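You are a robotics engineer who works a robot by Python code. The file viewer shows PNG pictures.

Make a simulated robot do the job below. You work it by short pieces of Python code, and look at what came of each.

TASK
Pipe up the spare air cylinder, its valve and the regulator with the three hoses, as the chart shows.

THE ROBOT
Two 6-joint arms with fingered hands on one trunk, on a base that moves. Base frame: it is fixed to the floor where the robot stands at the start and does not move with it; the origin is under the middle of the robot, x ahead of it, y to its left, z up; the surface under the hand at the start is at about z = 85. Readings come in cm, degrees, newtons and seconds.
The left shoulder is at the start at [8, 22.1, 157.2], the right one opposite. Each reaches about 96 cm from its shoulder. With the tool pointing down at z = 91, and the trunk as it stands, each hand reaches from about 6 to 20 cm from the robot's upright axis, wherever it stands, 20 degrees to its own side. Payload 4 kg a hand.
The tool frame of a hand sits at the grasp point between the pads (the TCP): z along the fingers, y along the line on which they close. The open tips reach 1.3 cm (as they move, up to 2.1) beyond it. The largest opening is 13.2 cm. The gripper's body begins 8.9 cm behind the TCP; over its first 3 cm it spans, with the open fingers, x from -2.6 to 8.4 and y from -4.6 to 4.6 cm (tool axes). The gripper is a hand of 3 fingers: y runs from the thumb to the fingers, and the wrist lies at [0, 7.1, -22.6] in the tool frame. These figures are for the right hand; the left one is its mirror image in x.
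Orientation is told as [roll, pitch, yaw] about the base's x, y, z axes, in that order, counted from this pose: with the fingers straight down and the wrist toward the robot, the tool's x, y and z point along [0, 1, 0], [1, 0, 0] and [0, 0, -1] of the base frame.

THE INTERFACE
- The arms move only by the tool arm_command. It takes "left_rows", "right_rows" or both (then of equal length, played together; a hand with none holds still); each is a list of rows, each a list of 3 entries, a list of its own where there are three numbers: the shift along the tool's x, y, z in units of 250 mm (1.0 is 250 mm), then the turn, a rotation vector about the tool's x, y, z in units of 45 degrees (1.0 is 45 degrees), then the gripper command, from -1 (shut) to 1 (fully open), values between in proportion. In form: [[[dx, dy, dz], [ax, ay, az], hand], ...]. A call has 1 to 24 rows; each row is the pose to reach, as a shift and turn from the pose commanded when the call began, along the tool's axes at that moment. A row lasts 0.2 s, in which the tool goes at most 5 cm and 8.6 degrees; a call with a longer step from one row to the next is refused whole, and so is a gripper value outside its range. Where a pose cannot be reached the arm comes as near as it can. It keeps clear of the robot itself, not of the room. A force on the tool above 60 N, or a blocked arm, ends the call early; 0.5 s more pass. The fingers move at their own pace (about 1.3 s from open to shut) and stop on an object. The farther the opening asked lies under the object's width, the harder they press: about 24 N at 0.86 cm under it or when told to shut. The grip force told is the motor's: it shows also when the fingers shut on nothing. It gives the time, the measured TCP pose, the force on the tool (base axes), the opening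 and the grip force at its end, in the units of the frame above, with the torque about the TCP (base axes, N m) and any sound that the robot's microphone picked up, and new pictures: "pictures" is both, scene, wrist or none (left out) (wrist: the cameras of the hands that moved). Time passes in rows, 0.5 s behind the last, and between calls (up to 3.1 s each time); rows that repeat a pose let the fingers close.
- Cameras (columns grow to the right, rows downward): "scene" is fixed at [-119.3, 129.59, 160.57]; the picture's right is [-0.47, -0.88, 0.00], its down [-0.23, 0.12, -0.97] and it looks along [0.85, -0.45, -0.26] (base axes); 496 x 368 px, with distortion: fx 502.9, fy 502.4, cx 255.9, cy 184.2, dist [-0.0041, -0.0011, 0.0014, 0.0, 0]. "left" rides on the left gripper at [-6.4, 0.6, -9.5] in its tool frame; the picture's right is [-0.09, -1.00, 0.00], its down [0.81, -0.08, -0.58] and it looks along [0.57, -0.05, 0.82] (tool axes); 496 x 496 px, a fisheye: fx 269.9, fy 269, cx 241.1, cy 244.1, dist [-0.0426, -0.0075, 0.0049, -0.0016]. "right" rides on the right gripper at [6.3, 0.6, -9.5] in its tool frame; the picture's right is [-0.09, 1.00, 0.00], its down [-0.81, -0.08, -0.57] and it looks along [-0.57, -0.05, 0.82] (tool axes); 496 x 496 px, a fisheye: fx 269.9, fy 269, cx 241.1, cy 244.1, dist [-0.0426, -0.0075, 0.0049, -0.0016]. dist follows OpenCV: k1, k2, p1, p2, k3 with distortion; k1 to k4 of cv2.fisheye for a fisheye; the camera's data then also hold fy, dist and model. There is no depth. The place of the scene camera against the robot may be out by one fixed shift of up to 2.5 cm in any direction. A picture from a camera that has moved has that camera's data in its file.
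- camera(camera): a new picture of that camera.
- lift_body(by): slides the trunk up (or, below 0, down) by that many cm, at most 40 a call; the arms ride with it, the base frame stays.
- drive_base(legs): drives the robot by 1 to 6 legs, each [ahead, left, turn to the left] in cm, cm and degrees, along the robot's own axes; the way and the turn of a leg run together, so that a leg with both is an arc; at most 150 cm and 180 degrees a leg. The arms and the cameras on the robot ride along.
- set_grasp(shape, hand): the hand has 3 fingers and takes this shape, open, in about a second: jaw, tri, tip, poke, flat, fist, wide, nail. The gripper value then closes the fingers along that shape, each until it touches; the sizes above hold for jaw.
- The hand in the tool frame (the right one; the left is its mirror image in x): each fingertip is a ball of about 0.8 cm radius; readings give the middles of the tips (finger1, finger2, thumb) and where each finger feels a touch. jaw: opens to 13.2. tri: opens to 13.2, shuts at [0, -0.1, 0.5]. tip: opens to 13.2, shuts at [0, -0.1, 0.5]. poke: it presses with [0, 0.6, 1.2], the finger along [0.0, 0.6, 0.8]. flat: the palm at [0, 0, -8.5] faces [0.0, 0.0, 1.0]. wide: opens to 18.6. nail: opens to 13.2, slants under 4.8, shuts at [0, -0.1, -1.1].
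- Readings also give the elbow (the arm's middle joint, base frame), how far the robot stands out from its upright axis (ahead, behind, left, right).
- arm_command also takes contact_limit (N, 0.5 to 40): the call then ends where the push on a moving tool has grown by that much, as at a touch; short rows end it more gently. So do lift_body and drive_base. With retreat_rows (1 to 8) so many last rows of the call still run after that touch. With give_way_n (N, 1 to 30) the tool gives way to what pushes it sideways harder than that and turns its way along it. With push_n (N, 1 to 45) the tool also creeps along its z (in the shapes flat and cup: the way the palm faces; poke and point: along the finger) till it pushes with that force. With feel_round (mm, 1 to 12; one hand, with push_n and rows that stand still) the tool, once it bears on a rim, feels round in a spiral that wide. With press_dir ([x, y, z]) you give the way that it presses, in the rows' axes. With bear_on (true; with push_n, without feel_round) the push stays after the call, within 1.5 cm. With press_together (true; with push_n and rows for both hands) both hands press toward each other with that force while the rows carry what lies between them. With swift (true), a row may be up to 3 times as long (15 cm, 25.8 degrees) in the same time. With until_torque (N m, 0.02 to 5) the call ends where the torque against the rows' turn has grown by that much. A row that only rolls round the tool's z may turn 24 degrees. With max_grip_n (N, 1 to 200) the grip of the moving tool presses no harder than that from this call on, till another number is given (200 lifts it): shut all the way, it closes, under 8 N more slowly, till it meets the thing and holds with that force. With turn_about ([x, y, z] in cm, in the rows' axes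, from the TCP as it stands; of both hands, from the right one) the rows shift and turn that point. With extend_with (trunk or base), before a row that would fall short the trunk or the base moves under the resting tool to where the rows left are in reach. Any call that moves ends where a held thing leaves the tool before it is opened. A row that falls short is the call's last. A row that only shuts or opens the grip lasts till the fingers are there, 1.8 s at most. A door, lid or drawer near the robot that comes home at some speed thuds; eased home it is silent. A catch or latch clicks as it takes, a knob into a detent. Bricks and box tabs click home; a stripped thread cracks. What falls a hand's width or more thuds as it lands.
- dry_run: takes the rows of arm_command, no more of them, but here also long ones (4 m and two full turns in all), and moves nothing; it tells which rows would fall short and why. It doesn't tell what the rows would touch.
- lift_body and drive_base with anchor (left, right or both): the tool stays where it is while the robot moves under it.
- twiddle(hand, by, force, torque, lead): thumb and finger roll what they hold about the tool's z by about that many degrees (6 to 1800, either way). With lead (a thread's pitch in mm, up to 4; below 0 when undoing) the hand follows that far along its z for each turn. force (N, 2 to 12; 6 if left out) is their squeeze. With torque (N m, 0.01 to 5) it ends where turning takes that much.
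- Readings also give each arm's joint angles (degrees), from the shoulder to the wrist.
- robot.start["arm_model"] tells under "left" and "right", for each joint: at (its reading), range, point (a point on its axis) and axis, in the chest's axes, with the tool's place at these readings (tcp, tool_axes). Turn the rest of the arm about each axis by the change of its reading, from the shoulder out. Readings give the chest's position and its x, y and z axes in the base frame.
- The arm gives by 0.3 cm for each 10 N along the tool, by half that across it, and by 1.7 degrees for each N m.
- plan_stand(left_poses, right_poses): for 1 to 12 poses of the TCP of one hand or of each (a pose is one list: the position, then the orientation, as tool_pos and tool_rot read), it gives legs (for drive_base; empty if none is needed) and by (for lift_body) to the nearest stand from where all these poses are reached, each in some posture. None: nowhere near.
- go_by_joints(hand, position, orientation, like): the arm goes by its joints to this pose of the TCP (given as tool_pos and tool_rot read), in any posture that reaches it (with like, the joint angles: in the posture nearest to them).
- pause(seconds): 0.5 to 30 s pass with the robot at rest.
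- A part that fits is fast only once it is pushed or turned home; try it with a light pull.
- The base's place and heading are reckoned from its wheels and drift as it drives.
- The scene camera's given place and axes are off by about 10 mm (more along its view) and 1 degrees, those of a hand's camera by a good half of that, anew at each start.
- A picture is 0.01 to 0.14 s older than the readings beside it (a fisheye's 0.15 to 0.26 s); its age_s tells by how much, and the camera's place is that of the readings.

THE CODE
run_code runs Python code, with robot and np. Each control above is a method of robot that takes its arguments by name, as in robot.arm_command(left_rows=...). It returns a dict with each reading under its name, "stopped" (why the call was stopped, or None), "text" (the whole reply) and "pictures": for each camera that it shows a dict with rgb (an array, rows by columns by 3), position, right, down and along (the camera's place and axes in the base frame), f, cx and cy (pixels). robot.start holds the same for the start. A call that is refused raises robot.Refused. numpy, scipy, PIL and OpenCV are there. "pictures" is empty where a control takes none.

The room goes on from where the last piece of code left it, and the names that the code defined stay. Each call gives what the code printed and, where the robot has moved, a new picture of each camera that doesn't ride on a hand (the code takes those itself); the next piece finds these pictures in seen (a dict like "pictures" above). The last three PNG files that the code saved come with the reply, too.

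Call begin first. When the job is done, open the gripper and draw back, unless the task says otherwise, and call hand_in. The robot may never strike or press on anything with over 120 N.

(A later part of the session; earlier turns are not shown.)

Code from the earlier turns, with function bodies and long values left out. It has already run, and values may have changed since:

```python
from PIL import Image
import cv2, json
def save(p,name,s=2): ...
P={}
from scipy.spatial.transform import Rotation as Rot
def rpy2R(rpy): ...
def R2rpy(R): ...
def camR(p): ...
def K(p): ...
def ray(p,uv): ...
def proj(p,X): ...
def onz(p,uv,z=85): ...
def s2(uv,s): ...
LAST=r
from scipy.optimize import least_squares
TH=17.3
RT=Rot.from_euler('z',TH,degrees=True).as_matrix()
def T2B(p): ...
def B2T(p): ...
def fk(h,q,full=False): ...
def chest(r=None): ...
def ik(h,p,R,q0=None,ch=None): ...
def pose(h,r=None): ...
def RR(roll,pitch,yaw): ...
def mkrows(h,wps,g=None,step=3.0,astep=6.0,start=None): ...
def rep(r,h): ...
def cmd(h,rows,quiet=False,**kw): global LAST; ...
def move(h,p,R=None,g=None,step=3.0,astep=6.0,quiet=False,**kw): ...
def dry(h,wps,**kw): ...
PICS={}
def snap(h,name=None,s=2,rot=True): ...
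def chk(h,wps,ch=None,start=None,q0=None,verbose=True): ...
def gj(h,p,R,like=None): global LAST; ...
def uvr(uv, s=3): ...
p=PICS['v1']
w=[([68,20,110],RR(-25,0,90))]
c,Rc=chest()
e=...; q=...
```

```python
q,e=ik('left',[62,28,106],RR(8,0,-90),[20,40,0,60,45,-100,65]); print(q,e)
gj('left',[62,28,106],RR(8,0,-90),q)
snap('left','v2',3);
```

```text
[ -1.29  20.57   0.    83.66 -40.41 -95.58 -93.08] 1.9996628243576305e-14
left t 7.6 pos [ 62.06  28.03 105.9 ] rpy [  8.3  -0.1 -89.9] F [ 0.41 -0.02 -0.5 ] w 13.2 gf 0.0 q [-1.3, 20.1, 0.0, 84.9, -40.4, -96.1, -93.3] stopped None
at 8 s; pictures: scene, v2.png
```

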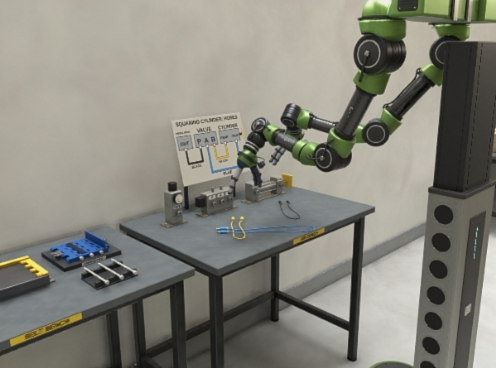

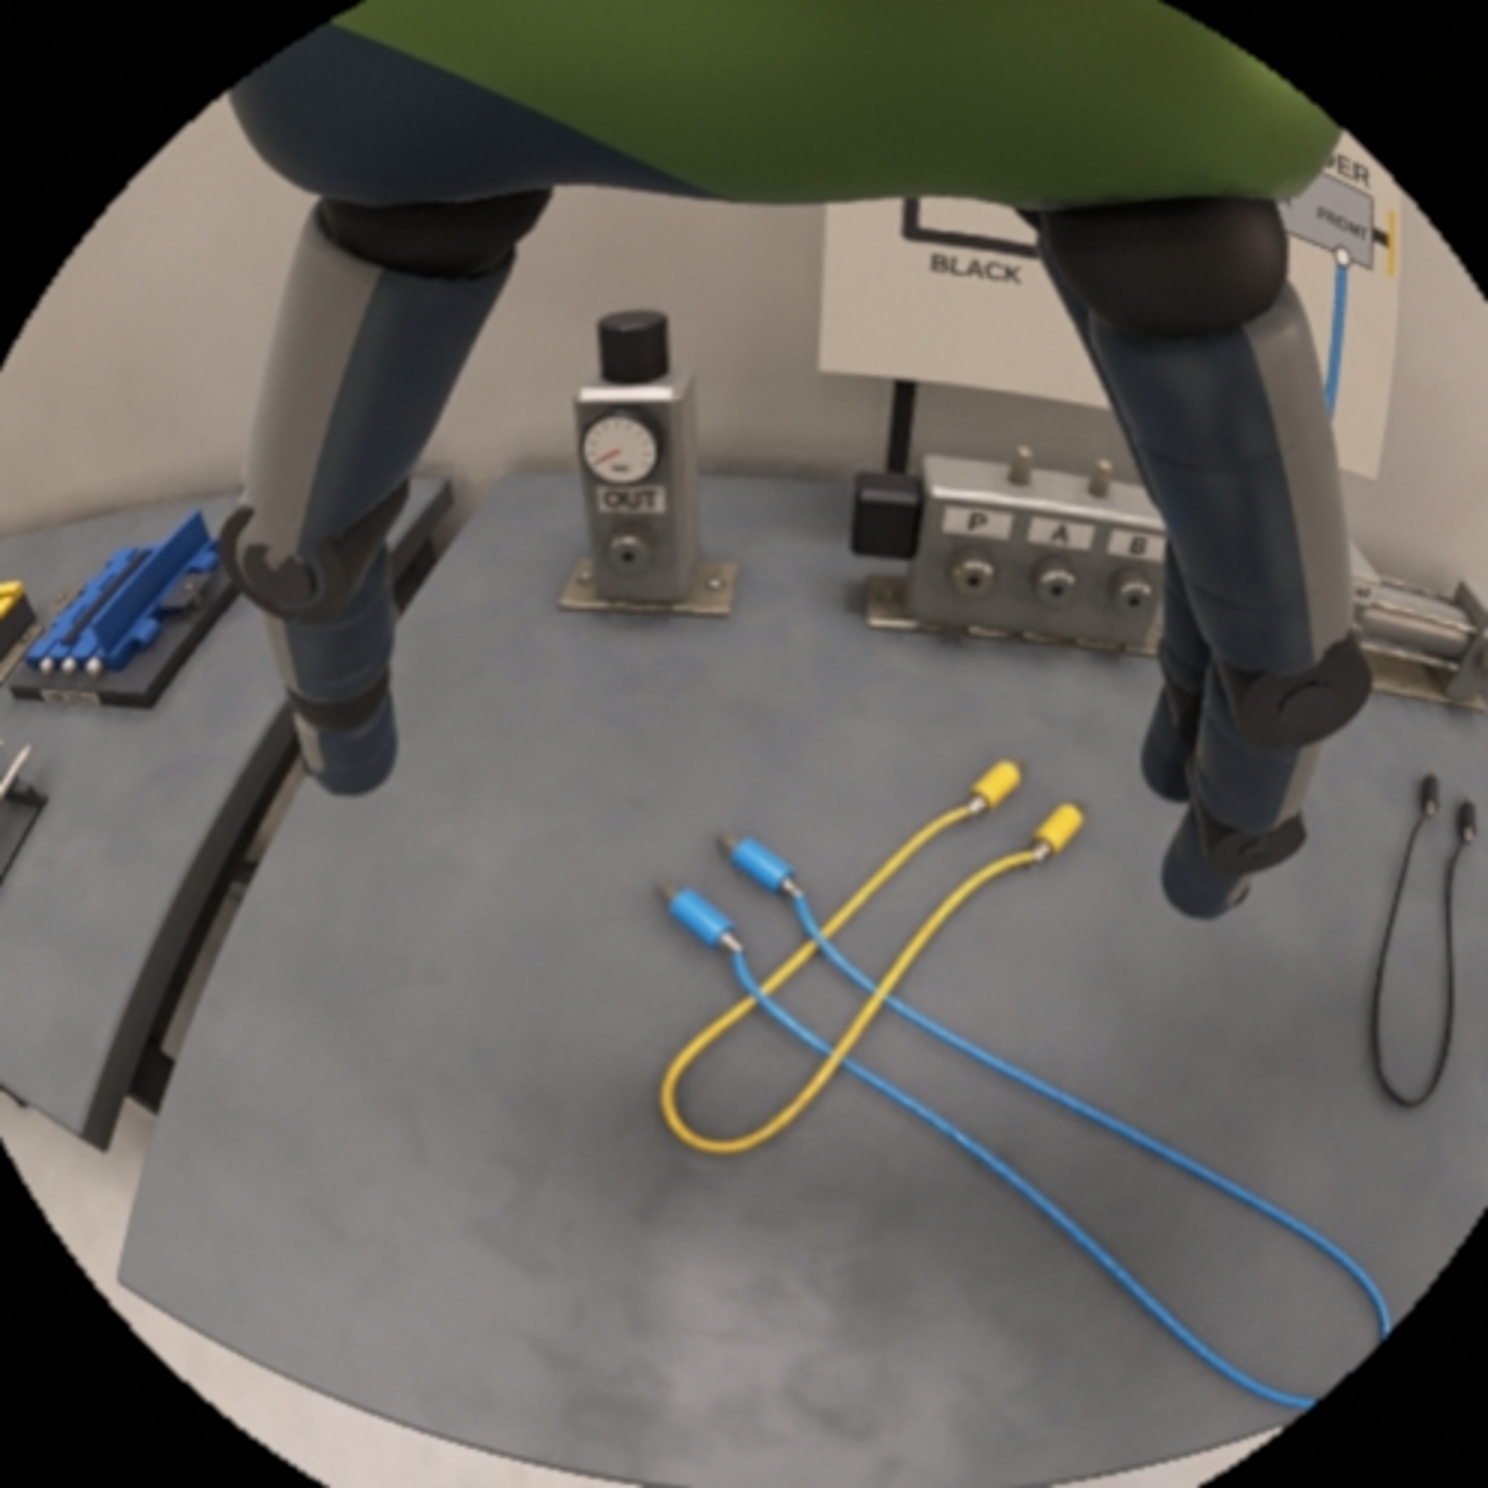

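```python
def tri(obs):
    A=np.zeros((3,3)); b=np.zeros(3)
    for p,uv in obs:
        d=ray(p,uv); M=np.eye(3)-np.outer(d,d); A+=M; b+=M@p['position']
    X=np.linalg.solve(A,b)
    return X,[float(np.linalg.norm(proj(p,X)-uv).round(1)) for p,uv in obs]
a,b=PICS['v1'],PICS['v2']
for n,u1,u2 in [('OUT',(141,907),(627,555)),('P',(377,910),(973,578)),('A',(456,908),(1057,587)),('B',(541,907),(1133,598)),('Y1',(370,1118),(996,785)),('Y2',(413,1163),(1060,829)),('B1',(178,1174),(762,864)),('B2',(135,1208),(701,917)),('regcorner',(137,948),(560,608))]:
    print(n,tri([(a,uvr(u1)),(b,uvr(u2))]))
print(onz(a,uvr((866,886)),90),onz(a,uvr((1157,850)),90))
for uv in [(725,840),(795,890),(665,890),(735,945),(975,807),(1040,853),(690,1135),(1385,1335),(1315,1405)]: print(uv,onz(b,uvr(uv),85.8))
```

```text
OUT (array([91.02, 38.05, 90.77]), [1.2, 1.3])
P (array([91.58, 18.97, 90.33]), [0.4, 0.4])
A (array([91.73, 13.98, 90.25]), [0.1, 0.1])
B (array([91.89,  9.04, 90.04]), [0.4, 0.4])
Y1 (array([80.2 , 18.05, 85.85]), [0.7, 0.8])
Y2 (array([77.67, 15.05, 85.82]), [1.1, 1.1])
B1 (array([74.29, 28.92, 86.31]), [0.3, 0.3])
B2 (array([71.31, 31.12, 86.39]), [0.2, 0.3])
regcorner (array([92.74, 43.25, 85.46]), [0.7, 0.8])
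[91.56 -8.76 90.  ] [ 91.49 -27.04  90.  ]
(725, 840) [75.83 30.71 85.8 ]
(795, 890) [73.48 27.42 85.8 ]
(665, 890) [72.87 32.92 85.8 ]
(735, 945) [70.52 29.65 85.8 ]
(975, 807) [78.89 19.22 85.8 ]
(1040, 853) [76.38 16.25 85.8 ]
(690, 1135) [62.22 30.36 85.8 ]
(1385, 1335) [50.92  0.59 85.8 ]
(1315, 1405) [48.81  4.79 85.8 ]
at 8 s; pictures: none, as the robot has not moved
```

```python
QL=[0,30,0,60,-40,-96,-90]; QR=[-20,50,0,40,-45,-100,-70]
def qs(h,p,R,ch):
    q,e=ik(h,p,R,QL if h=='left' else QR,ch=ch)
    return '(%4.0f%4.0f%5.0f%5.0f)'%(q[0],q[3],q[5],q[6]) if e<0.05 else '(       x          )'
for bu,bv,dz in [(26,3,-10),(28,3,-10),(28,3,-6)]:
    ch=(np.array([bu,bv,157.1+dz]),np.eye(3)); print('stand',bu,bv,dz)
    for n,v in dict(OUT=38,P=19,A=14,B=9,REAR=-9,FRONT=-27).items():
        print(n.ljust(6),'L',qs('left',[89.5,v,90],RR(0,0,-90),ch),qs('left',[82,v,95],RR(0,0,-90),ch),'R',qs('right',[89.5,v,90],RR(0,0,90),ch),qs('right',[82,v,95],RR(0,0,90),ch))
    for n,(u,v,a_) in dict(Y1=(80,18,-42),Y2=(77.6,15,-42),B1=(74.4,29,55),B2=(71.4,31.3,55),K1=(81.5,-15,-20),K2=(79.5,-18,-20)).items():
        print(n.ljust(6),'L',qs('left',[u,v,86.3],RR(0,0,-90+a_),ch),qs('left',[u,v,96],RR(0,0,-90+a_),ch),'R',qs('right',[u,v,86.3],RR(0,0,90+a_),ch),qs('right',[u,v,96],RR(0,0,90+a_),ch))
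```

```text
stand 26 3 -10
OUT    L (   6  59  -86  -94) (   7  87  -97 -105) R (       x          ) (       x          )
P      L ( -13  55  -97  -79) ( -15  84 -110  -88) R (       x          ) (       x          )
A      L ( -18  50  -98  -73) ( -20  81 -113  -83) R (       x          ) ( -40  42 -112  -56)
B      L ( -22  42  -98  -68) ( -25  76 -115  -77) R (       x          ) ( -36  56 -115  -63)
REAR   L (       x          ) ( -40  40 -111  -55) R ( -17  51  -98  -74) ( -20  81 -113  -83)
FRONT  L (       x          ) (       x          ) R (   1  61  -90  -91) (   1  88 -101 -100)
Y1     L ( -16  85  -77 -112) ( -16 100  -89 -122) R (       x          ) (       x          )
Y2     L ( -21  88  -80 -109) ( -21 102  -93 -118) R (       x          ) (       x          )
B1     L (       x          ) (       x          ) R (       x          ) ( -56  45  -90  -88)
B2     L (       x          ) (       x          ) R (       x          ) ( -60  43  -92  -85)
K1     L (       x          ) ( -46  32 -100  -65) R ( -12  66 -109  -63) (       x          )
K2     L (       x          ) ( -49  22  -98  -60) R (  -9  73 -109  -67) (       x          )
stand 28 3 -10
OUT    L (   6  66  -87  -96) (   7  92  -98 -106) R (       x          ) (       x          )
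P      L ( -14  62  -99  -80) ( -16  89 -112  -88) R (       x          ) ( -44  28 -108  -48)
A      L ( -18  57 -101  -75) ( -21  85 -114  -83) R (       x          ) (       x          )
B      L ( -23  51 -101  -69) (       x          ) R (       x          ) (       x          )
REAR   L (       x          ) ( -41  48 -115  -56) R ( -18  58 -101  -76) ( -21  86 -114  -84)
FRONT  L (       x          ) (       x          ) R (   1  67  -91  -92) (   1  93 -102 -101)
Y1     L ( -17  89  -78 -112) ( -17 104  -91 -122) R (       x          ) (       x          )
Y2     L ( -22  91  -81 -108) ( -22 106  -94 -118) R (       x          ) (       x          )
B1     L (       x          ) (       x          ) R (       x          ) ( -58  50  -93  -89)
B2     L (       x          ) (       x          ) R (       x          ) ( -61  48  -94  -85)
K1     L (       x          ) ( -47  41 -105  -67) R ( -13  72 -110  -64) (       x          )
K2     L (       x          ) ( -50  35 -104  -63) R ( -10  78 -110  -67) (       x          )
stand 28 3 -6
OUT    L (   6  57  -82  -91) (   7  86  -93 -102) R (       x          ) (       x          )
P      L ( -14  53  -93  -75) ( -16  83 -107  -84) R (       x          ) (       x          )
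A      L ( -18  47  -94  -70) ( -21  79 -109  -78) R (       x          ) ( -41  39 -108  -52)
B      L ( -23  39  -94  -64) ( -26  74 -111  -73) R (       x          ) ( -37  54 -112  -59)
REAR   L (       x          ) ( -41  37 -107  -51) R ( -18  48  -94  -71) ( -21  80 -109  -79)
FRONT  L (       x          ) (       x          ) R (   1  58  -86  -87) (   1  87  -97  -97)
Y1     L ( -17  82  -72 -108) ( -17  98  -85 -118) R (       x          ) (       x          )
Y2     L ( -22  84  -76 -104) ( -22 100  -88 -114) R (       x          ) (       x          )
B1     L (       x          ) (       x          ) R (       x          ) ( -58  40  -87  -83)
B2     L (       x          ) (       x          ) R (       x          ) ( -61  37  -88  -80)
K1     L (       x          ) ( -47  27  -96  -61) R ( -13  63 -104  -59) (       x          )
K2     L (       x          ) (       x          ) R ( -10  70 -104  -63) (       x          )
at 8 s; pictures: none, as the robot has not moved
```

```python
pr=P['right']
for z in [20,25,30,35]:
    print(z,[onz(pr,s2(uv,2),z).round(0)[:2] for uv in [(105,180),(128,305),(190,92),(255,300),(115,360),(275,265)]])
ps=P['scene']
print('legs',B2T(onz(ps,s2((1055,1078),3),0)),B2T(onz(ps,s2((822,960),3),0)))
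sc=seen['scene']; save(sc,'scene.png',3)
```

```text
20 [array([-9., 15.]), array([-10., -13.]), array([13., 25.]), array([ 19., -18.]), array([-18., -23.]), array([ 24., -13.])]
25 [array([-5., 14.]), array([ -6., -12.]), array([16., 23.]), array([ 21., -17.]), array([-14., -22.]), array([ 26., -12.])]
30 [array([-1., 13.]), array([ -2., -11.]), array([19., 22.]), array([ 24., -17.]), array([ -9., -21.]), array([ 28., -12.])]
35 [array([ 3., 12.]), array([  2., -11.]), array([21., 20.]), array([ 26., -16.]), array([ -5., -19.]), array([ 31., -11.])]
legs [ 55.06 -44.77   0.  ] [112.34 -45.23   0.  ]
at 8 s; pictures: scene.png
```

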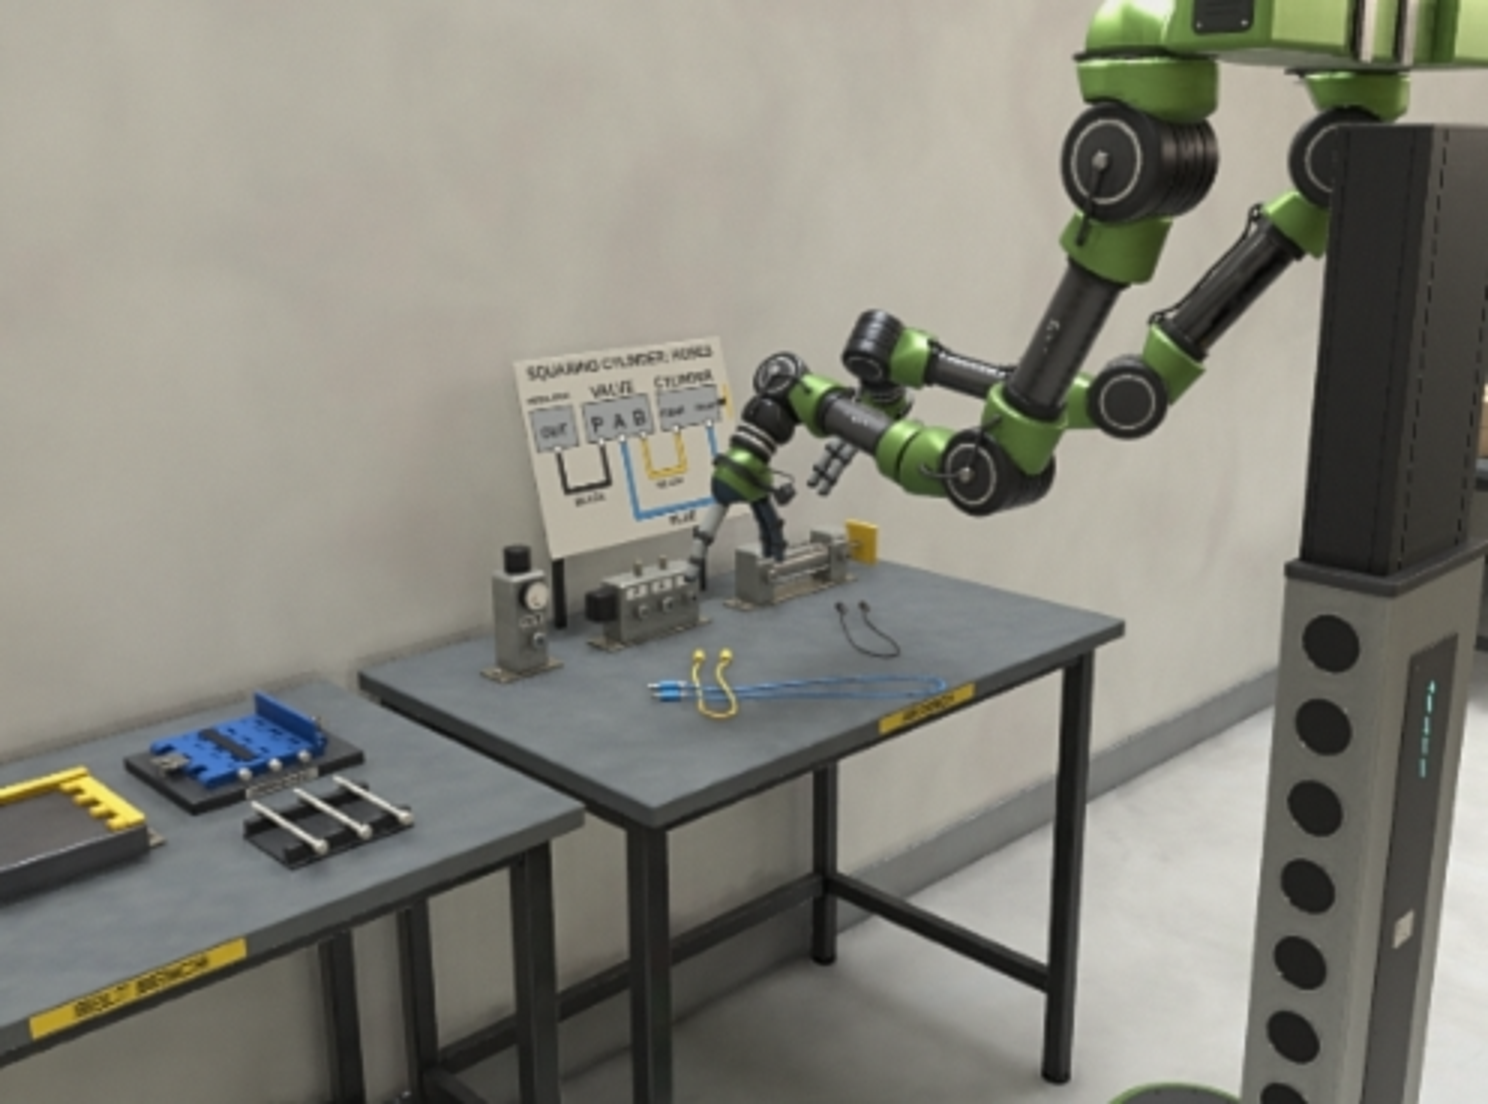

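```python
def drive(legs,**kw):
    global LAST
    r=robot.drive_base(legs=legs,**kw); LAST=r
    print('base',B2T(list(r['robot x, y, heading'][:2])+[0])[:2],r['robot x, y, heading'][2]-TH,'chest',chest()[0]); rep(r,'left'); rep(r,'right'); return r
def lift(by,**kw):
    global LAST
    r=robot.lift_body(by=by,**kw); LAST=r; print('chest',chest()[0]); rep(r,'left'); rep(r,'right'); return r
drive([[18,8,0]])
snap('left','l1',2); snap('right','r1',2);
```

```text
base [17.83  8.18] -0.10000000000000142 chest [ 18.6    8.29 157.11]
left t 9.9 pos [ 80.21  36.2  105.96] rpy [  8.   -0.2 -90. ] F [-0.52  0.69  0.2 ] w 13.2 gf 0.0 q [-1.3, 20.2, 0.0, 84.9, -40.4, -96.1, -93.3] stopped None
right t 9.9 pos [ 86.16   6.14 111.91] rpy [-25.   -0.   89.9] F [-1.1  -0.18 -0.5 ] w 13.2 gf 0.1 q [-28.4, 31.7, 0.0, 73.6, -47.3, -101.6, -63.8] stopped None
at 10 s; pictures: scene, l1.png, r1.png
```

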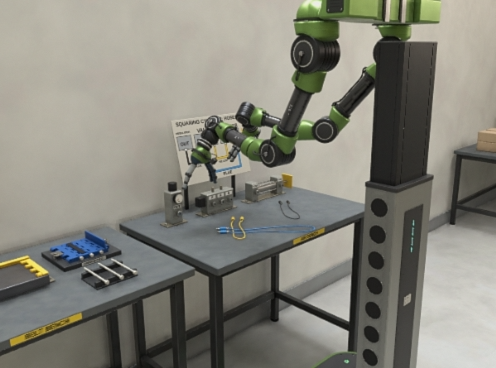

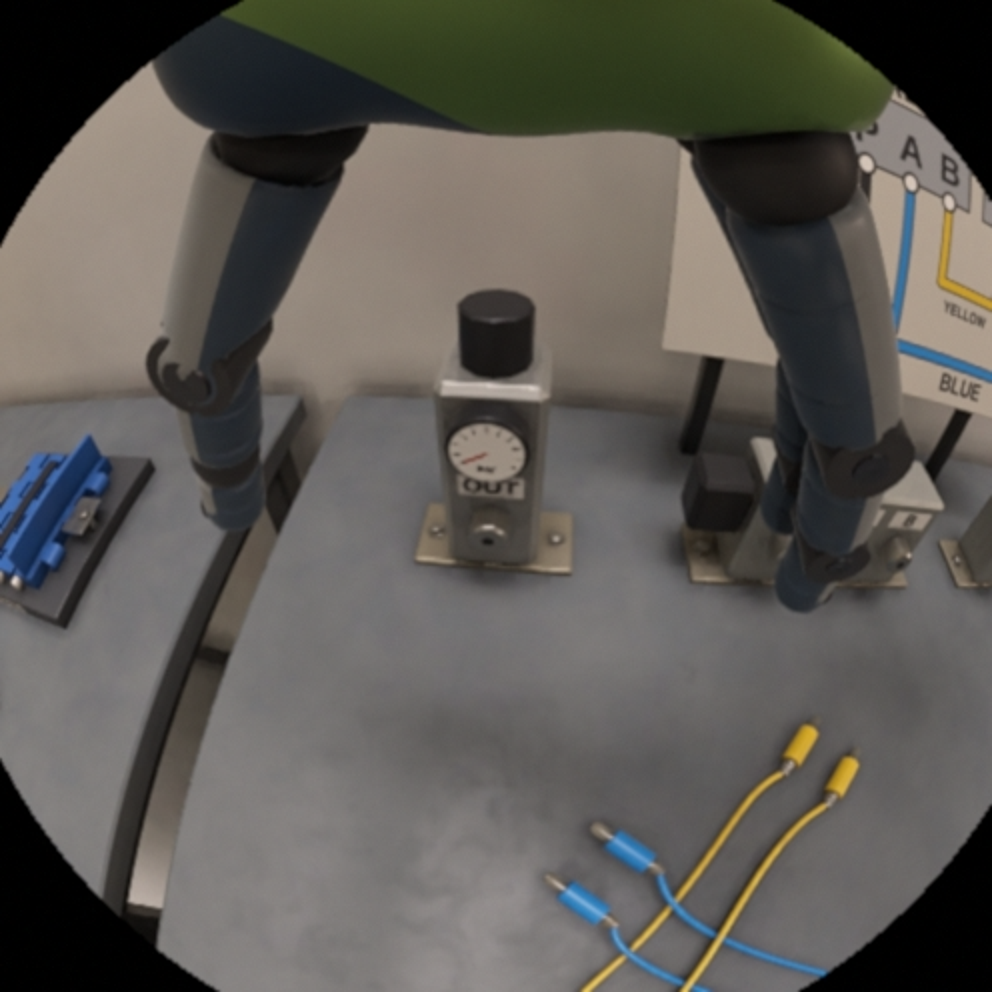

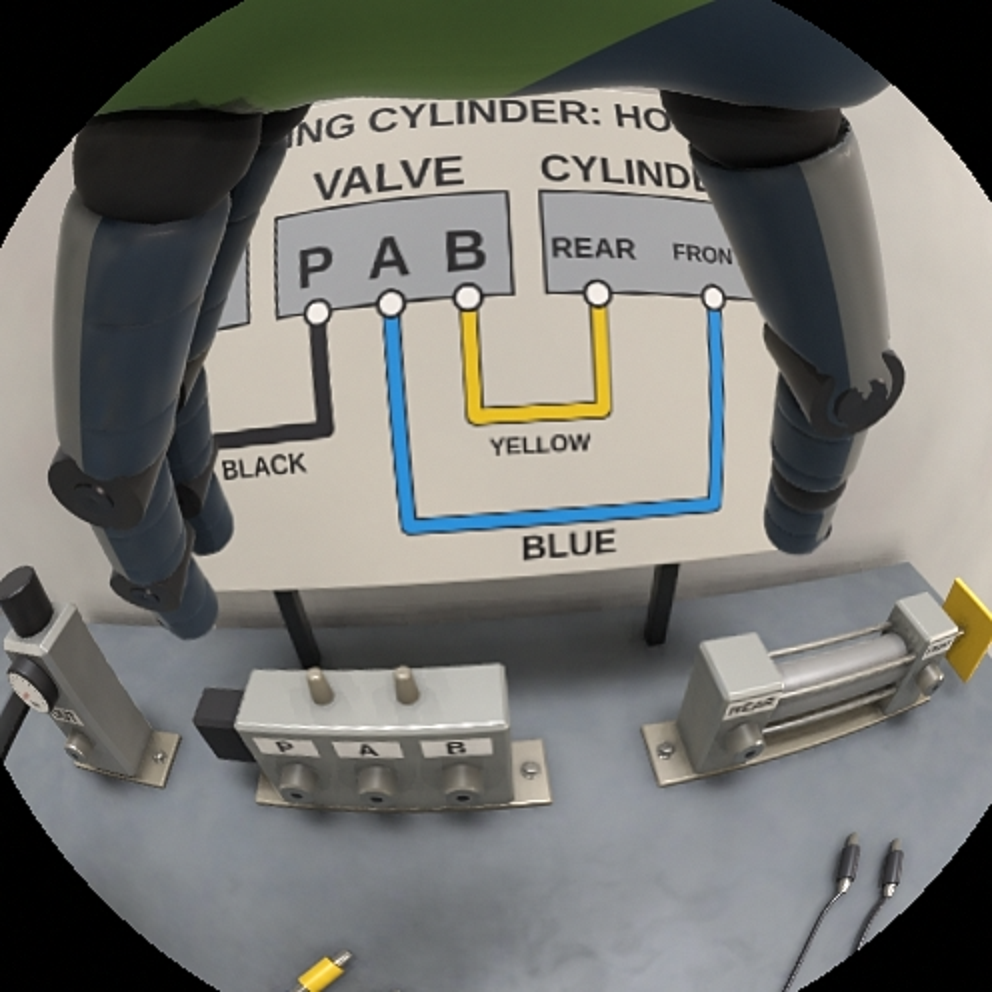

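```python
lift(-4)
CR=[([78,-2,102],RR(-20,0,90)),([78,-15,100],RR(-15,0,115)),([78,-22,100],RR(-25,0,130)),([80,-12,97],RR(-35,15,90)),([80,-5,97],RR(-10,-25,90)),([78,2,100],RR(-20,-25,60)),([72,-10,100],RR(-5,-10,90)),([76,-12,100],RR(-15,-25,45)),([82,-9,94],RR(-35,0,90)),([76,-12,102],RR(-20,0,90))]
chk('right',CR)
CL=[([78,30,100],RR(20,0,-90)),([78,40,100],RR(15,0,-115)),([78,42,100],RR(25,0,-130)),([80,32,97],RR(35,15,-90)),([80,24,97],RR(10,-25,-90)),([78,18,100],RR(20,-25,-60)),([72,28,100],RR(5,-10,-90)),([76,28,100],RR(15,-25,-45)),([82,20,94],RR(35,0,-90)),([76,32,102],RR(20,0,-90))]
chk('left',CL)
```

```text
chest [ 18.38   8.38 153.42]
left t 11.2 pos [ 80.05  36.05 102.  ] rpy [  8.1  -0.1 -90. ] F [0.21 0.35 0.  ] w 13.2 gf 0.1 q [-1.4, 20.2, 0.0, 84.6, -40.4, -96.0, -93.1] stopped None
right t 11.2 pos [ 85.96   6.12 108.03] rpy [-25.1   0.   90. ] F [ 0.38  0.2  -0.1 ] w 13.2 gf 0.1 q [-28.4, 31.7, 0.0, 73.4, -47.3, -101.4, -63.7] stopped None
 -> [ 78.  -2. 102.] q [ -23.   16.    0.   88.  -45. -101.  -70.] err 0.00 worst 0.00 maxjump 5
 -> [ 78. -15. 100.] q [  -4.    9.    0.   95.  -33.  -77. -106.] err 0.00 worst 0.00 maxjump 13
 -> [ 78. -22. 100.] q [  12.    5.    0.   98.   -9.  -58. -131.] err 0.00 worst 0.00 maxjump 14
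 -> [ 80. -12.  97.] q [-18.   8.   0.  82. -64. -80. -57.] err 0.00 worst 0.00 maxjump 17
 -> [80. -5. 97.] q [ -7.  20.   0.  78. -16. -92. -79.] err 0.00 worst 0.00 maxjump 17
 -> [ 78.   2. 100.] q [ -22.   15.    0.   88.  -23. -105.  -33.] err 0.00 worst 0.00 maxjump 17
 -> [ 72. -10. 100.] q [  -9.   11.    0.   96.  -32. -105.  -88.] err 0.00 worst 0.00 maxjump 17
 -> [ 76. -12. 100.] q [  -5.   10.    0.   96.  -20. -109.  -38.] err 0.00 worst 0.00 maxjump 17
 -> [82. -9. 94.] q [-16.  11.   0.  78. -50. -74. -53.] err 0.00 worst 0.00 maxjump 17
 -> [ 76. -12. 102.] q [-12.   9.   0.  98. -43. -95. -79.] err 0.00 worst 0.00 maxjump 17
 -> [ 78.  30. 100.] q [ -9.  11.   0.  92. -43. -91. -79.] err 0.00 worst 0.00 maxjump 8
 -> [ 78.  40. 100.] q [   8.   10.    0.   94.  -27.  -71. -116.] err 0.00 worst 0.00 maxjump 13
 -> [ 78.  42. 100.] q [  17.    6.    0.   96.   -5.  -57. -137.] err 0.00 worst 0.00 maxjump 13
 -> [80. 32. 97.] q [-13.   7.   0.  84. -63. -76. -59.] err 0.00 worst 0.00 maxjump 18
 -> [80. 24. 97.] q [ -4.  19.   0.  79. -16. -91. -82.] err 0.00 worst 0.00 maxjump 18
 -> [ 78.  18. 100.] q [ -17.   13.    0.   91.  -23. -104.  -37.] err 0.00 worst 0.00 maxjump 18
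 -> [ 72.  28. 100.] q [  -7.   10.    0.   96.  -31. -104.  -89.] err 0.00 worst 0.00 maxjump 18
 -> [ 76.  28. 100.] q [  -6.   10.    0.   96.  -20. -110.  -37.] err 0.00 worst 0.00 maxjump 18
 -> [82. 20. 94.] q [-22.  13.   0.  74. -51. -79. -48.] err 0.00 worst 0.00 maxjump 18
 -> [ 76.  32. 102.] q [ -7.   8.   0.  99. -42. -92. -83.] err 0.00 worst 0.00 maxjump 18
at 11 s; pictures: scene
```

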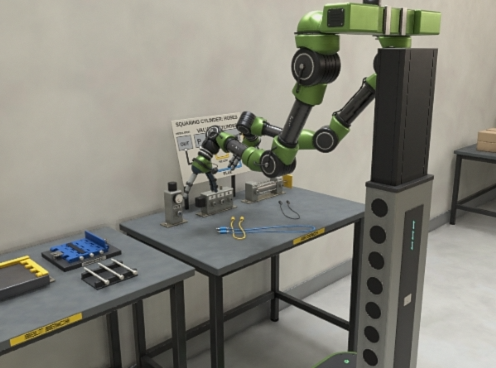

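```python
CAL={'left':[],'right':[]}
def settle(h,t=0.5):
    global LAST
    LAST=robot.pause(seconds=t); return LAST
for i,(p,R) in enumerate(CR):
    r=move('right',p,R,quiet=True)
    if r['stopped']: rep(r,'right'); break
    settle('right'); pp,RRm=pose('right'); print(i,(pp-p),np.degrees(Rot.from_matrix(RRm@R.T).as_rotvec()))
    CAL['right'].append(snap('right'))
move('right',[74,-18,102],RR(-20,0,90))
for i,(p,R) in enumerate(CL):
    r=move('left',p,R,quiet=True)
    if r['stopped']: rep(r,'left'); break
    settle('left'); pp,RRm=pose('left'); print(i,(pp-p),np.degrees(Rot.from_matrix(RRm@R.T).as_rotvec()))
    CAL['left'].append(snap('left'))
def sheet(ps,name,n=4):
    rows=(len(ps)+n-1)//n; im=Image.new('RGB',(496*n,496*rows))
    for i,p in enumerate(ps): im.paste(Image.fromarray(np.asarray(p['rgb']).astype(np.uint8)).rotate(180),(496*(i%n),496*(i//n)))
    im.save(name)
sheet(CAL['right'],'cr.png'); sheet(CAL['left'],'cl.png')
```

```text
0 [-0.02 -0.1   0.02] [ 0.  -0.2  0. ]
1 [ 0.05  0.06 -0.04] [0.23 0.22 0.  ]
2 [-0.09 -0.1   0.03] [-0.22 -0.05 -0.1 ]
3 [0.07 0.16 0.04] [-0.4   0.1   0.17]
4 [ 0.04  0.02 -0.01] [ 0.5 -0.  -0.2]
5 [-0.06 -0.01  0.02] [-0.4  -0.29  0.09]
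6 [ 0.07 -0.05 -0.01] [ 0.3   0.3  -0.05]
7 [-0.13  0.01  0.06] [ 0.01 -0.13 -0.24]
8 [ 0.02  0.   -0.16] [-0.   0.2  0.3]
9 [-0.04  0.01 -0.05] [ 0.1 -0.1 -0. ]
right t 36.4 pos [ 74.04 -17.94 102.  ] rpy [-20.1  -0.2  90.1] F [-1.04  0.01  0.2 ] w 13.2 gf 0.0 q [-4.3, 4.1, 0.0, 104.3, -41.1, -91.1, -85.6] stopped None
  >> right joints allow a turn about the tool's z of: [40.0, -80.0]
0 [ 0.05  0.15 -0.16] [-0.3  0.1 -0. ]
1 [-0.04  0.11  0.22] [0.31 0.19 0.2 ]
2 [ 0.04 -0.1  -0.  ] [ 0.01 -0.14 -0.  ]
3 [-0.09 -0.17  0.04] [-0.1  -0.1  -0.33]
4 [ 0.16  0.09 -0.1 ] [-0.   -0.27  0.03]
5 [-0.04  0.11  0.03] [0.04 0.34 0.27]
6 [ 0.07  0.02 -0.  ] [ 0.1 -0.  -0.3]
7 [-0.04 -0.07 -0.16] [-0.  0. -0.]
8 [0.15 0.17 0.18] [-0.2  0.2  0.2]
9 [-0.2   0.06  0.01] [ 0.  -0.3  0.1]
at 62 s; pictures: scene, cr.png, cl.png
```

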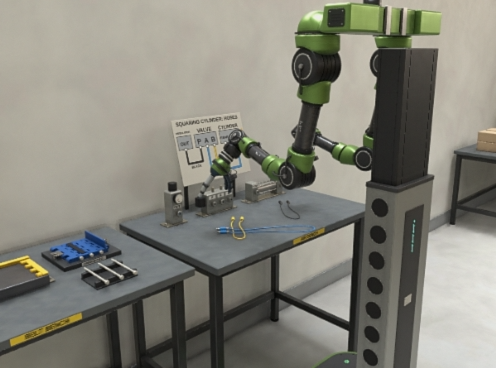

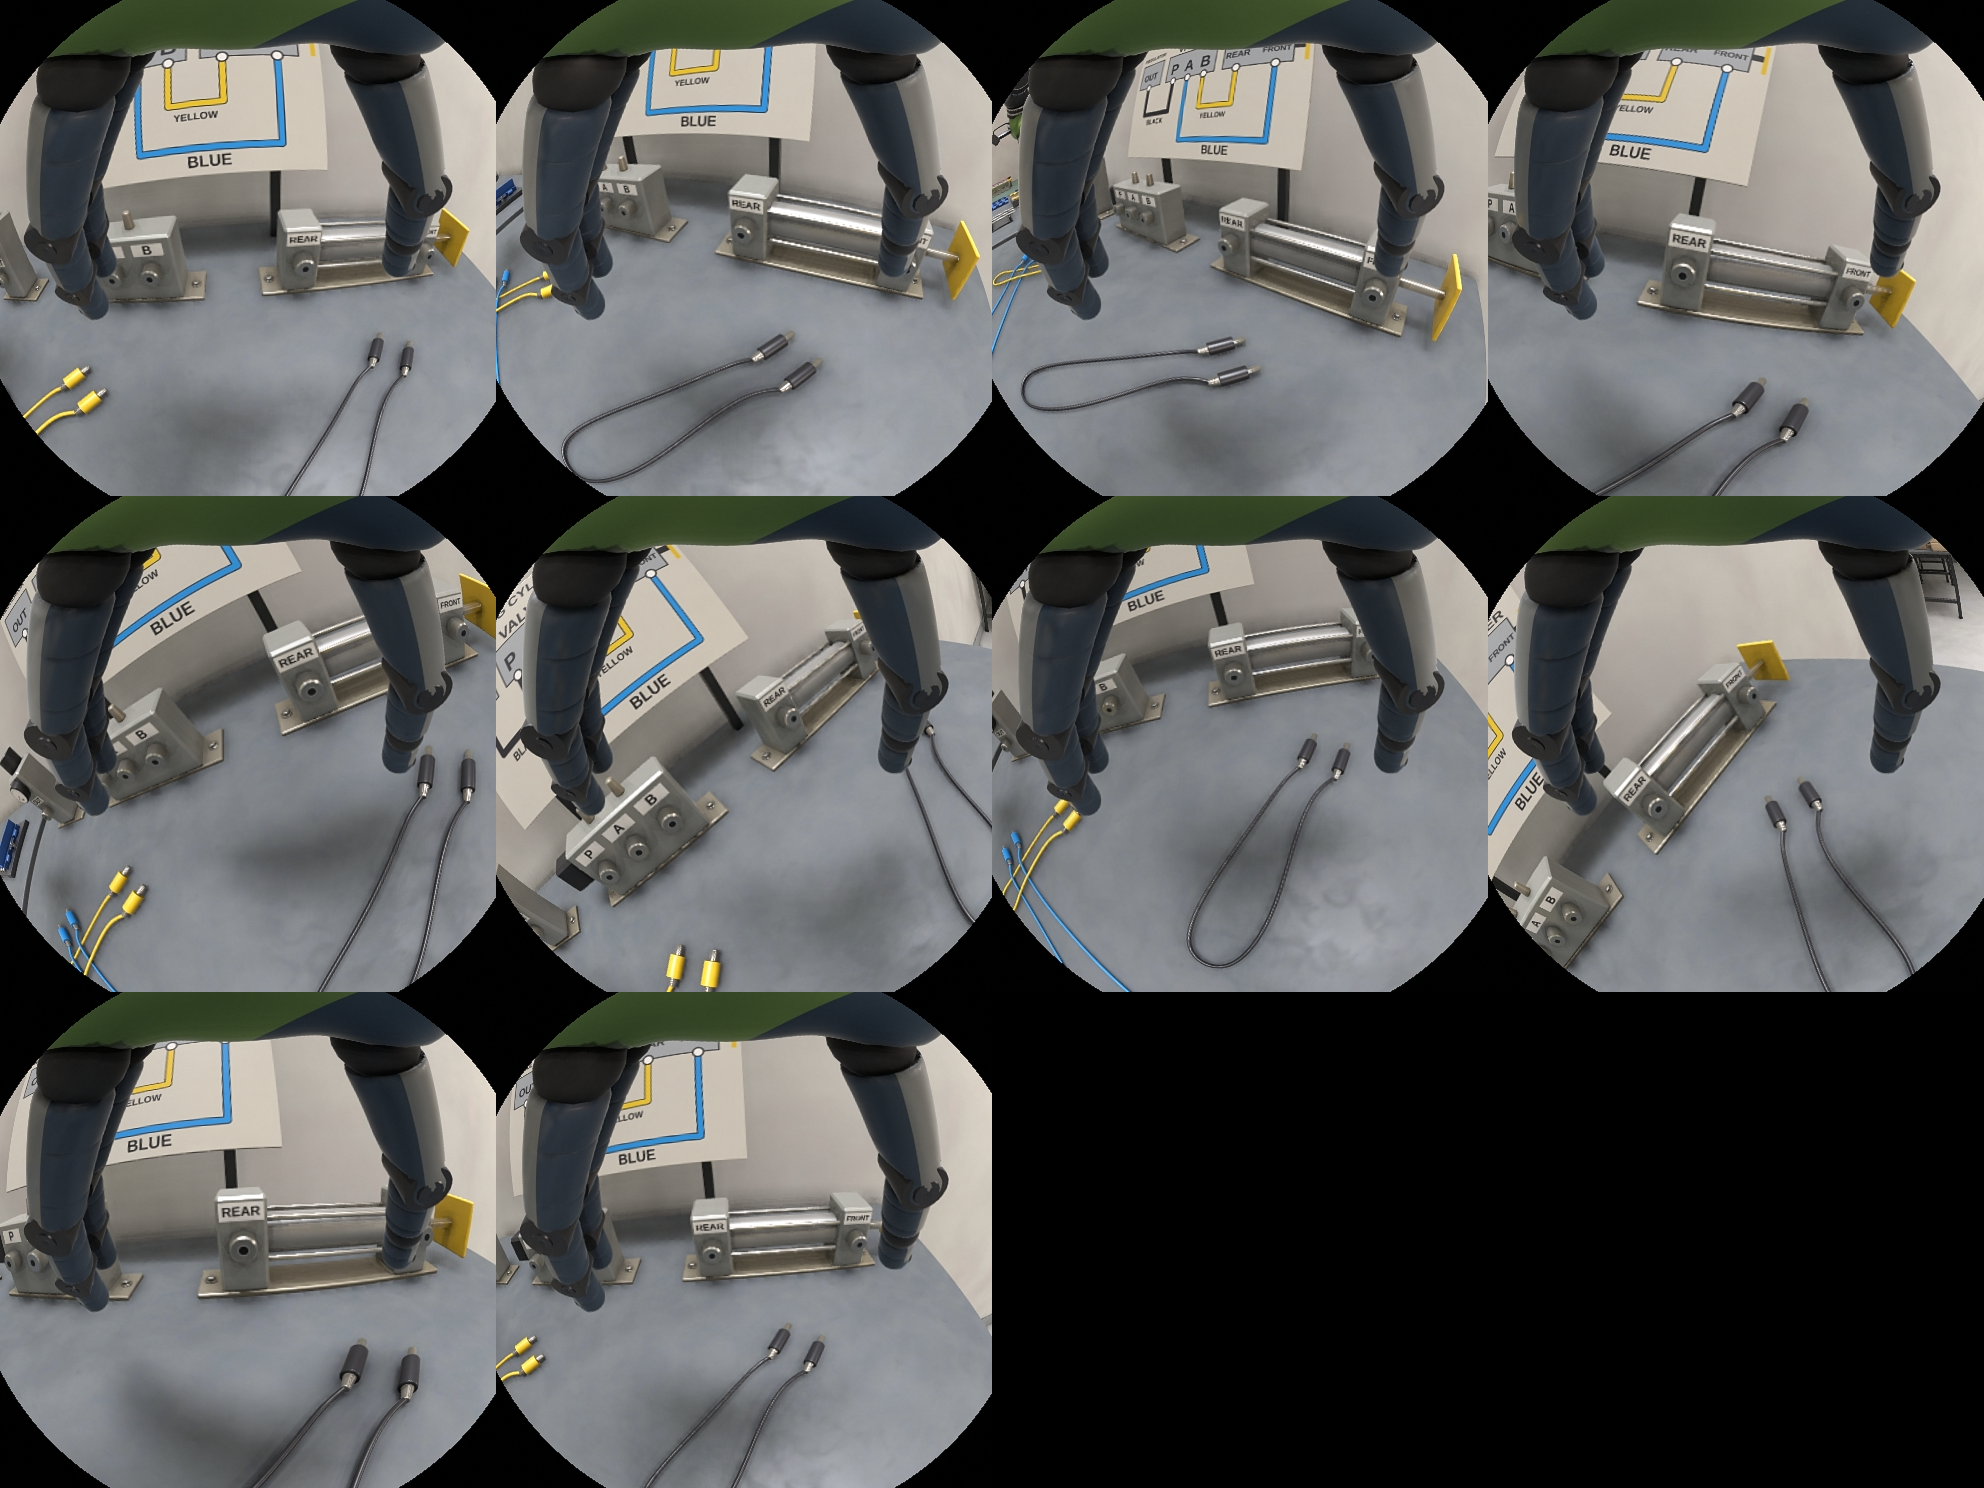

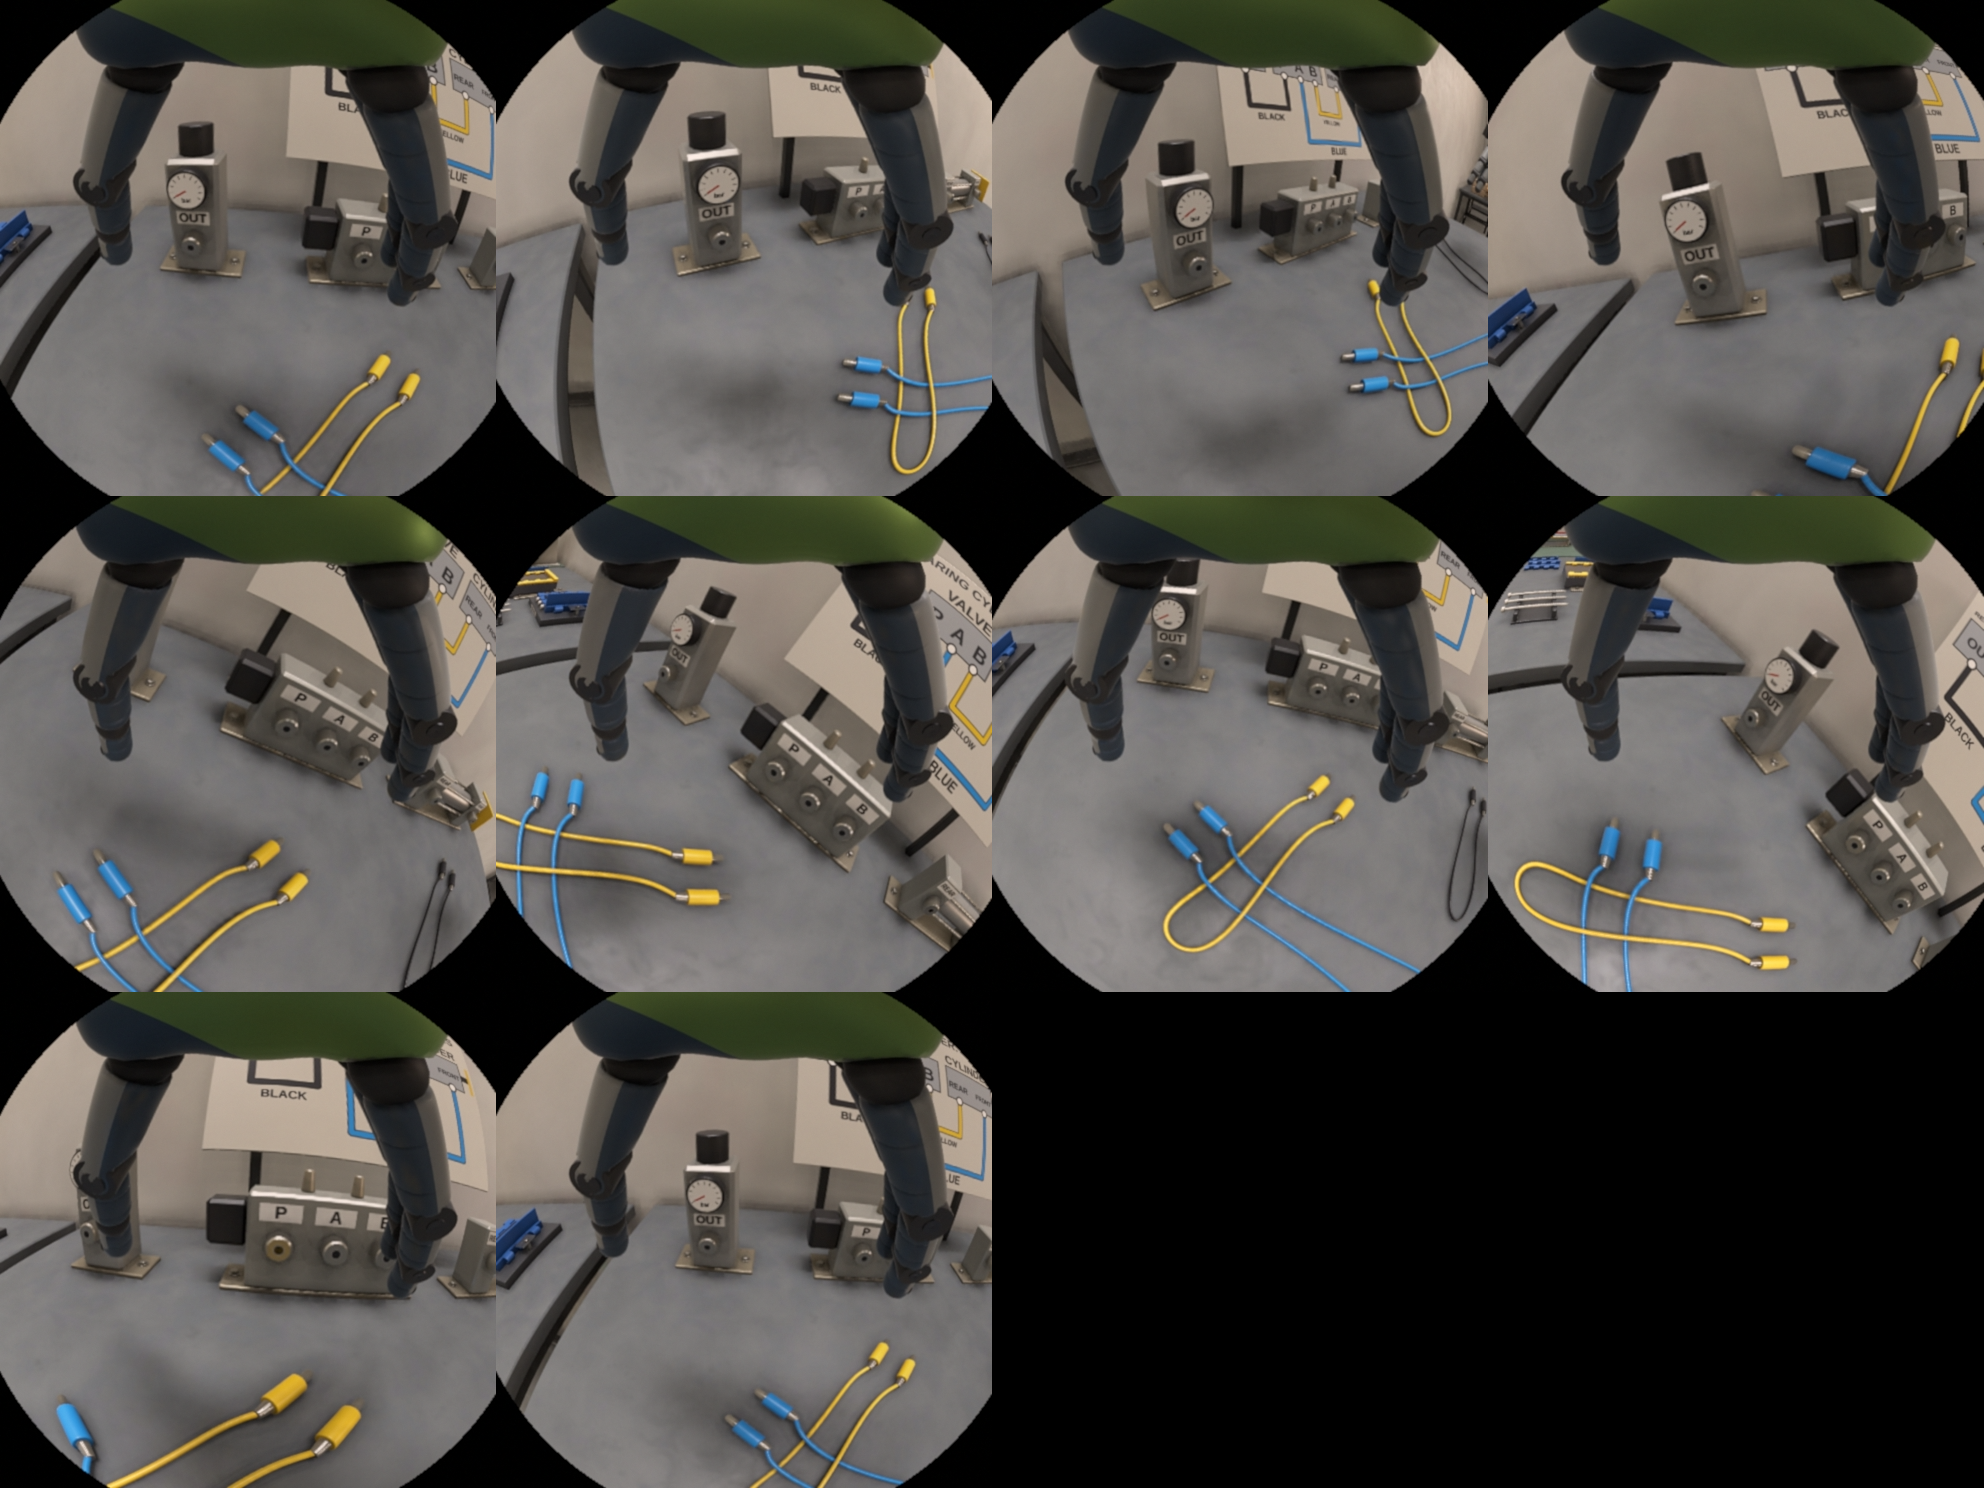

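```python
from scipy.sparse import lil_matrix
def mount(p):
    tp,tR=p['tool']; return tR.T@(p['position']-tp), tR.T@camR(p)
for h in CAL:
    ms=[mount(p) for p in CAL[h]]; print(h,np.mean([m[0] for m in ms],0),np.std([m[0] for m in ms],0))
def feats(ps):
    G=np.array([cv2.cvtColor(np.asarray(p['rgb']).astype(np.uint8),cv2.COLOR_RGB2GRAY) for p in ps])
    static=(cv2.GaussianBlur(G.max(0).astype(np.float32),(0,0),1)<95)
    mask=(~cv2.dilate(static.astype(np.uint8),np.ones((9,9),np.uint8)).astype(bool)).astype(np.uint8)*255
    sift=cv2.SIFT_create(contrastThreshold=0.015); out=[]
    for g in G:
        kp,de=sift.detectAndCompute(cv2.resize(g,None,fx=2,fy=2,interpolation=cv2.INTER_CUBIC),cv2.resize(mask,None,fx=2,fy=2))
        out.append((np.array([(np.array(k.pt)-0.25+0.5)/2-0.5 for k in kp]),de))
    return out
def tracks(ps):
    F=feats(ps); par={}
    def find(a):
        while par.setdefault(a,a)!=a: a=par[a]
        return a
    bf=cv2.BFMatcher()
    for i in range(len(ps)):
        for j in range(i+1,len(ps)):
            for m,n in bf.knnMatch(F[i][1],F[j][1],k=2):
                if m.distance<0.75*n.distance:
                    ua,ub=F[i][0][m.queryIdx],F[j][0][m.trainIdx]
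                    if np.linalg.norm(ua-ub)<4: continue
                    X,e=tri([(ps[i],ua),(ps[j],ub)])
                    if max(e)<5 and 60<X[0]<125 and 83<X[2]<135: par[find((i,m.queryIdx))]=find((j,m.trainIdx))
    T={}
    for a in list(par): T.setdefault(find(a),[]).append(a)
    out=[]
    for t in T.values():
        if len(t)>=3 and len(set(a for a,b in t))==len(t):
            obs=[(a,F[a][0][b]) for a,b in t]
            X,e=tri([(ps[a],uv) for a,uv in obs])
            if max(e)<6: out.append((X,obs))
    return out
TR={h:tracks(CAL[h]) for h in CAL}
print({h:(len(TR[h]),sum(len(o) for X,o in TR[h])) for h in TR})
def withcam(p,mt,mR,dp=np.zeros(3),dr=np.zeros(3)):
    tp,tR=p['tool']; tR=Rot.from_rotvec(dr).as_matrix()@tR; tp=tp+dp
    q=dict(p); q['position']=tp+tR@mt; Rc=tR@mR; q['right'],q['down'],q['along']=Rc.T; return q
def orth(M):
    U,_,Vt=np.linalg.svd(M); return U@Vt
NOM={h:(np.mean([mount(p)[0] for p in CAL[h]],0),orth(np.mean([mount(p)[1] for p in CAL[h]],0))) for h in CAL}
def ba(h,ps,T):
    n=len(ps); mt0,mR0=NOM[h]
    vi=np.array([a for X,o in T for a,uv in o]); pi=np.array([k for k,(X,o) in enumerate(T) for _ in o]); UV=np.array([uv for X,o in T for a,uv in o])
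    x0=np.r_[np.zeros(6+6*n),np.array([X for X,o in T]).ravel()]
    def f(x):
        mt=mt0+x[:3]; mR=Rot.from_rotvec(np.radians(x[3:6])).as_matrix()@mR0
        V=x[6:6+6*n].reshape(n,6); X=x[6+6*n:].reshape(-1,3); res=np.zeros_like(UV)
        for i in range(n):
            s=vi==i
            if s.any(): res[s]=proj(withcam(ps[i],mt,mR,V[i,:3],np.radians(V[i,3:])),X[pi[s]])-UV[s]
        res/=0.4; nr=np.linalg.norm(res,axis=1,keepdims=True); res=res*np.sqrt(np.log1p(nr**2/4)*4)/np.maximum(nr,1e-9)
        return np.r_[res.ravel(),(V/[.05,.05,.05,.1,.1,.1]).ravel(),x[:6]/[.4,.4,.4,.5,.5,.5]]
    S=lil_matrix((2*len(UV)+6*n+6,len(x0)),dtype=int)
    for k in range(len(UV)):
        S[2*k:2*k+2,:6]=1; S[2*k:2*k+2,6+6*vi[k]:12+6*vi[k]]=1; S[2*k:2*k+2,6+6*n+3*pi[k]:9+6*n+3*pi[k]]=1
    for k in range(6*n): S[2*len(UV)+k,6+k]=1
    for k in range(6): S[2*len(UV)+6*n+k,k]=1
    s=least_squares(f,x0,jac_sparsity=S,x_scale='jac',max_nfev=60,tr_options=dict(atol=1e-10,btol=1e-10))
    J=s.jac.toarray(); C=np.linalg.pinv(J.T@J)
    print(h,'mount corr',s.x[:6],'sd',np.sqrt(np.diag(C))[:6],'median res px',np.median(np.abs(s.fun[:2*len(UV)]))*0.4,'view rms',s.x[6:6+6*n].reshape(n,6).std(0))
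    return mt0+s.x[:3],Rot.from_rotvec(np.radians(s.x[3:6])).as_matrix()@mR0,s.x[6:6+6*n].reshape(n,6)
MT={h:ba(h,CAL[h],TR[h]) for h in CAL}
```

```text
left [-6.36  0.62 -9.62] [0.07 0.11 0.09]
right [ 6.37  0.62 -9.53] [0.08 0.07 0.07]
{'left': (291, 1180), 'right': (353, 1535)}
left mount corr [-0.61 -0.02 -0.59 -0.19  0.26 -0.  ] sd [0.07 0.06 0.08 0.09 0.08 0.11] median res px 0.12317023203275496 view rms [0.05 0.07 0.04 0.06 0.08 0.05]
right mount corr [-0.4  -0.31 -0.04  0.22 -0.01 -0.46] sd [0.06 0.05 0.07 0.08 0.08 0.11] median res px 0.11576389064267528 view rms [0.03 0.03 0.04 0.06 0.05 0.05]
at 62 s; pictures: none, as the robot has not moved
```

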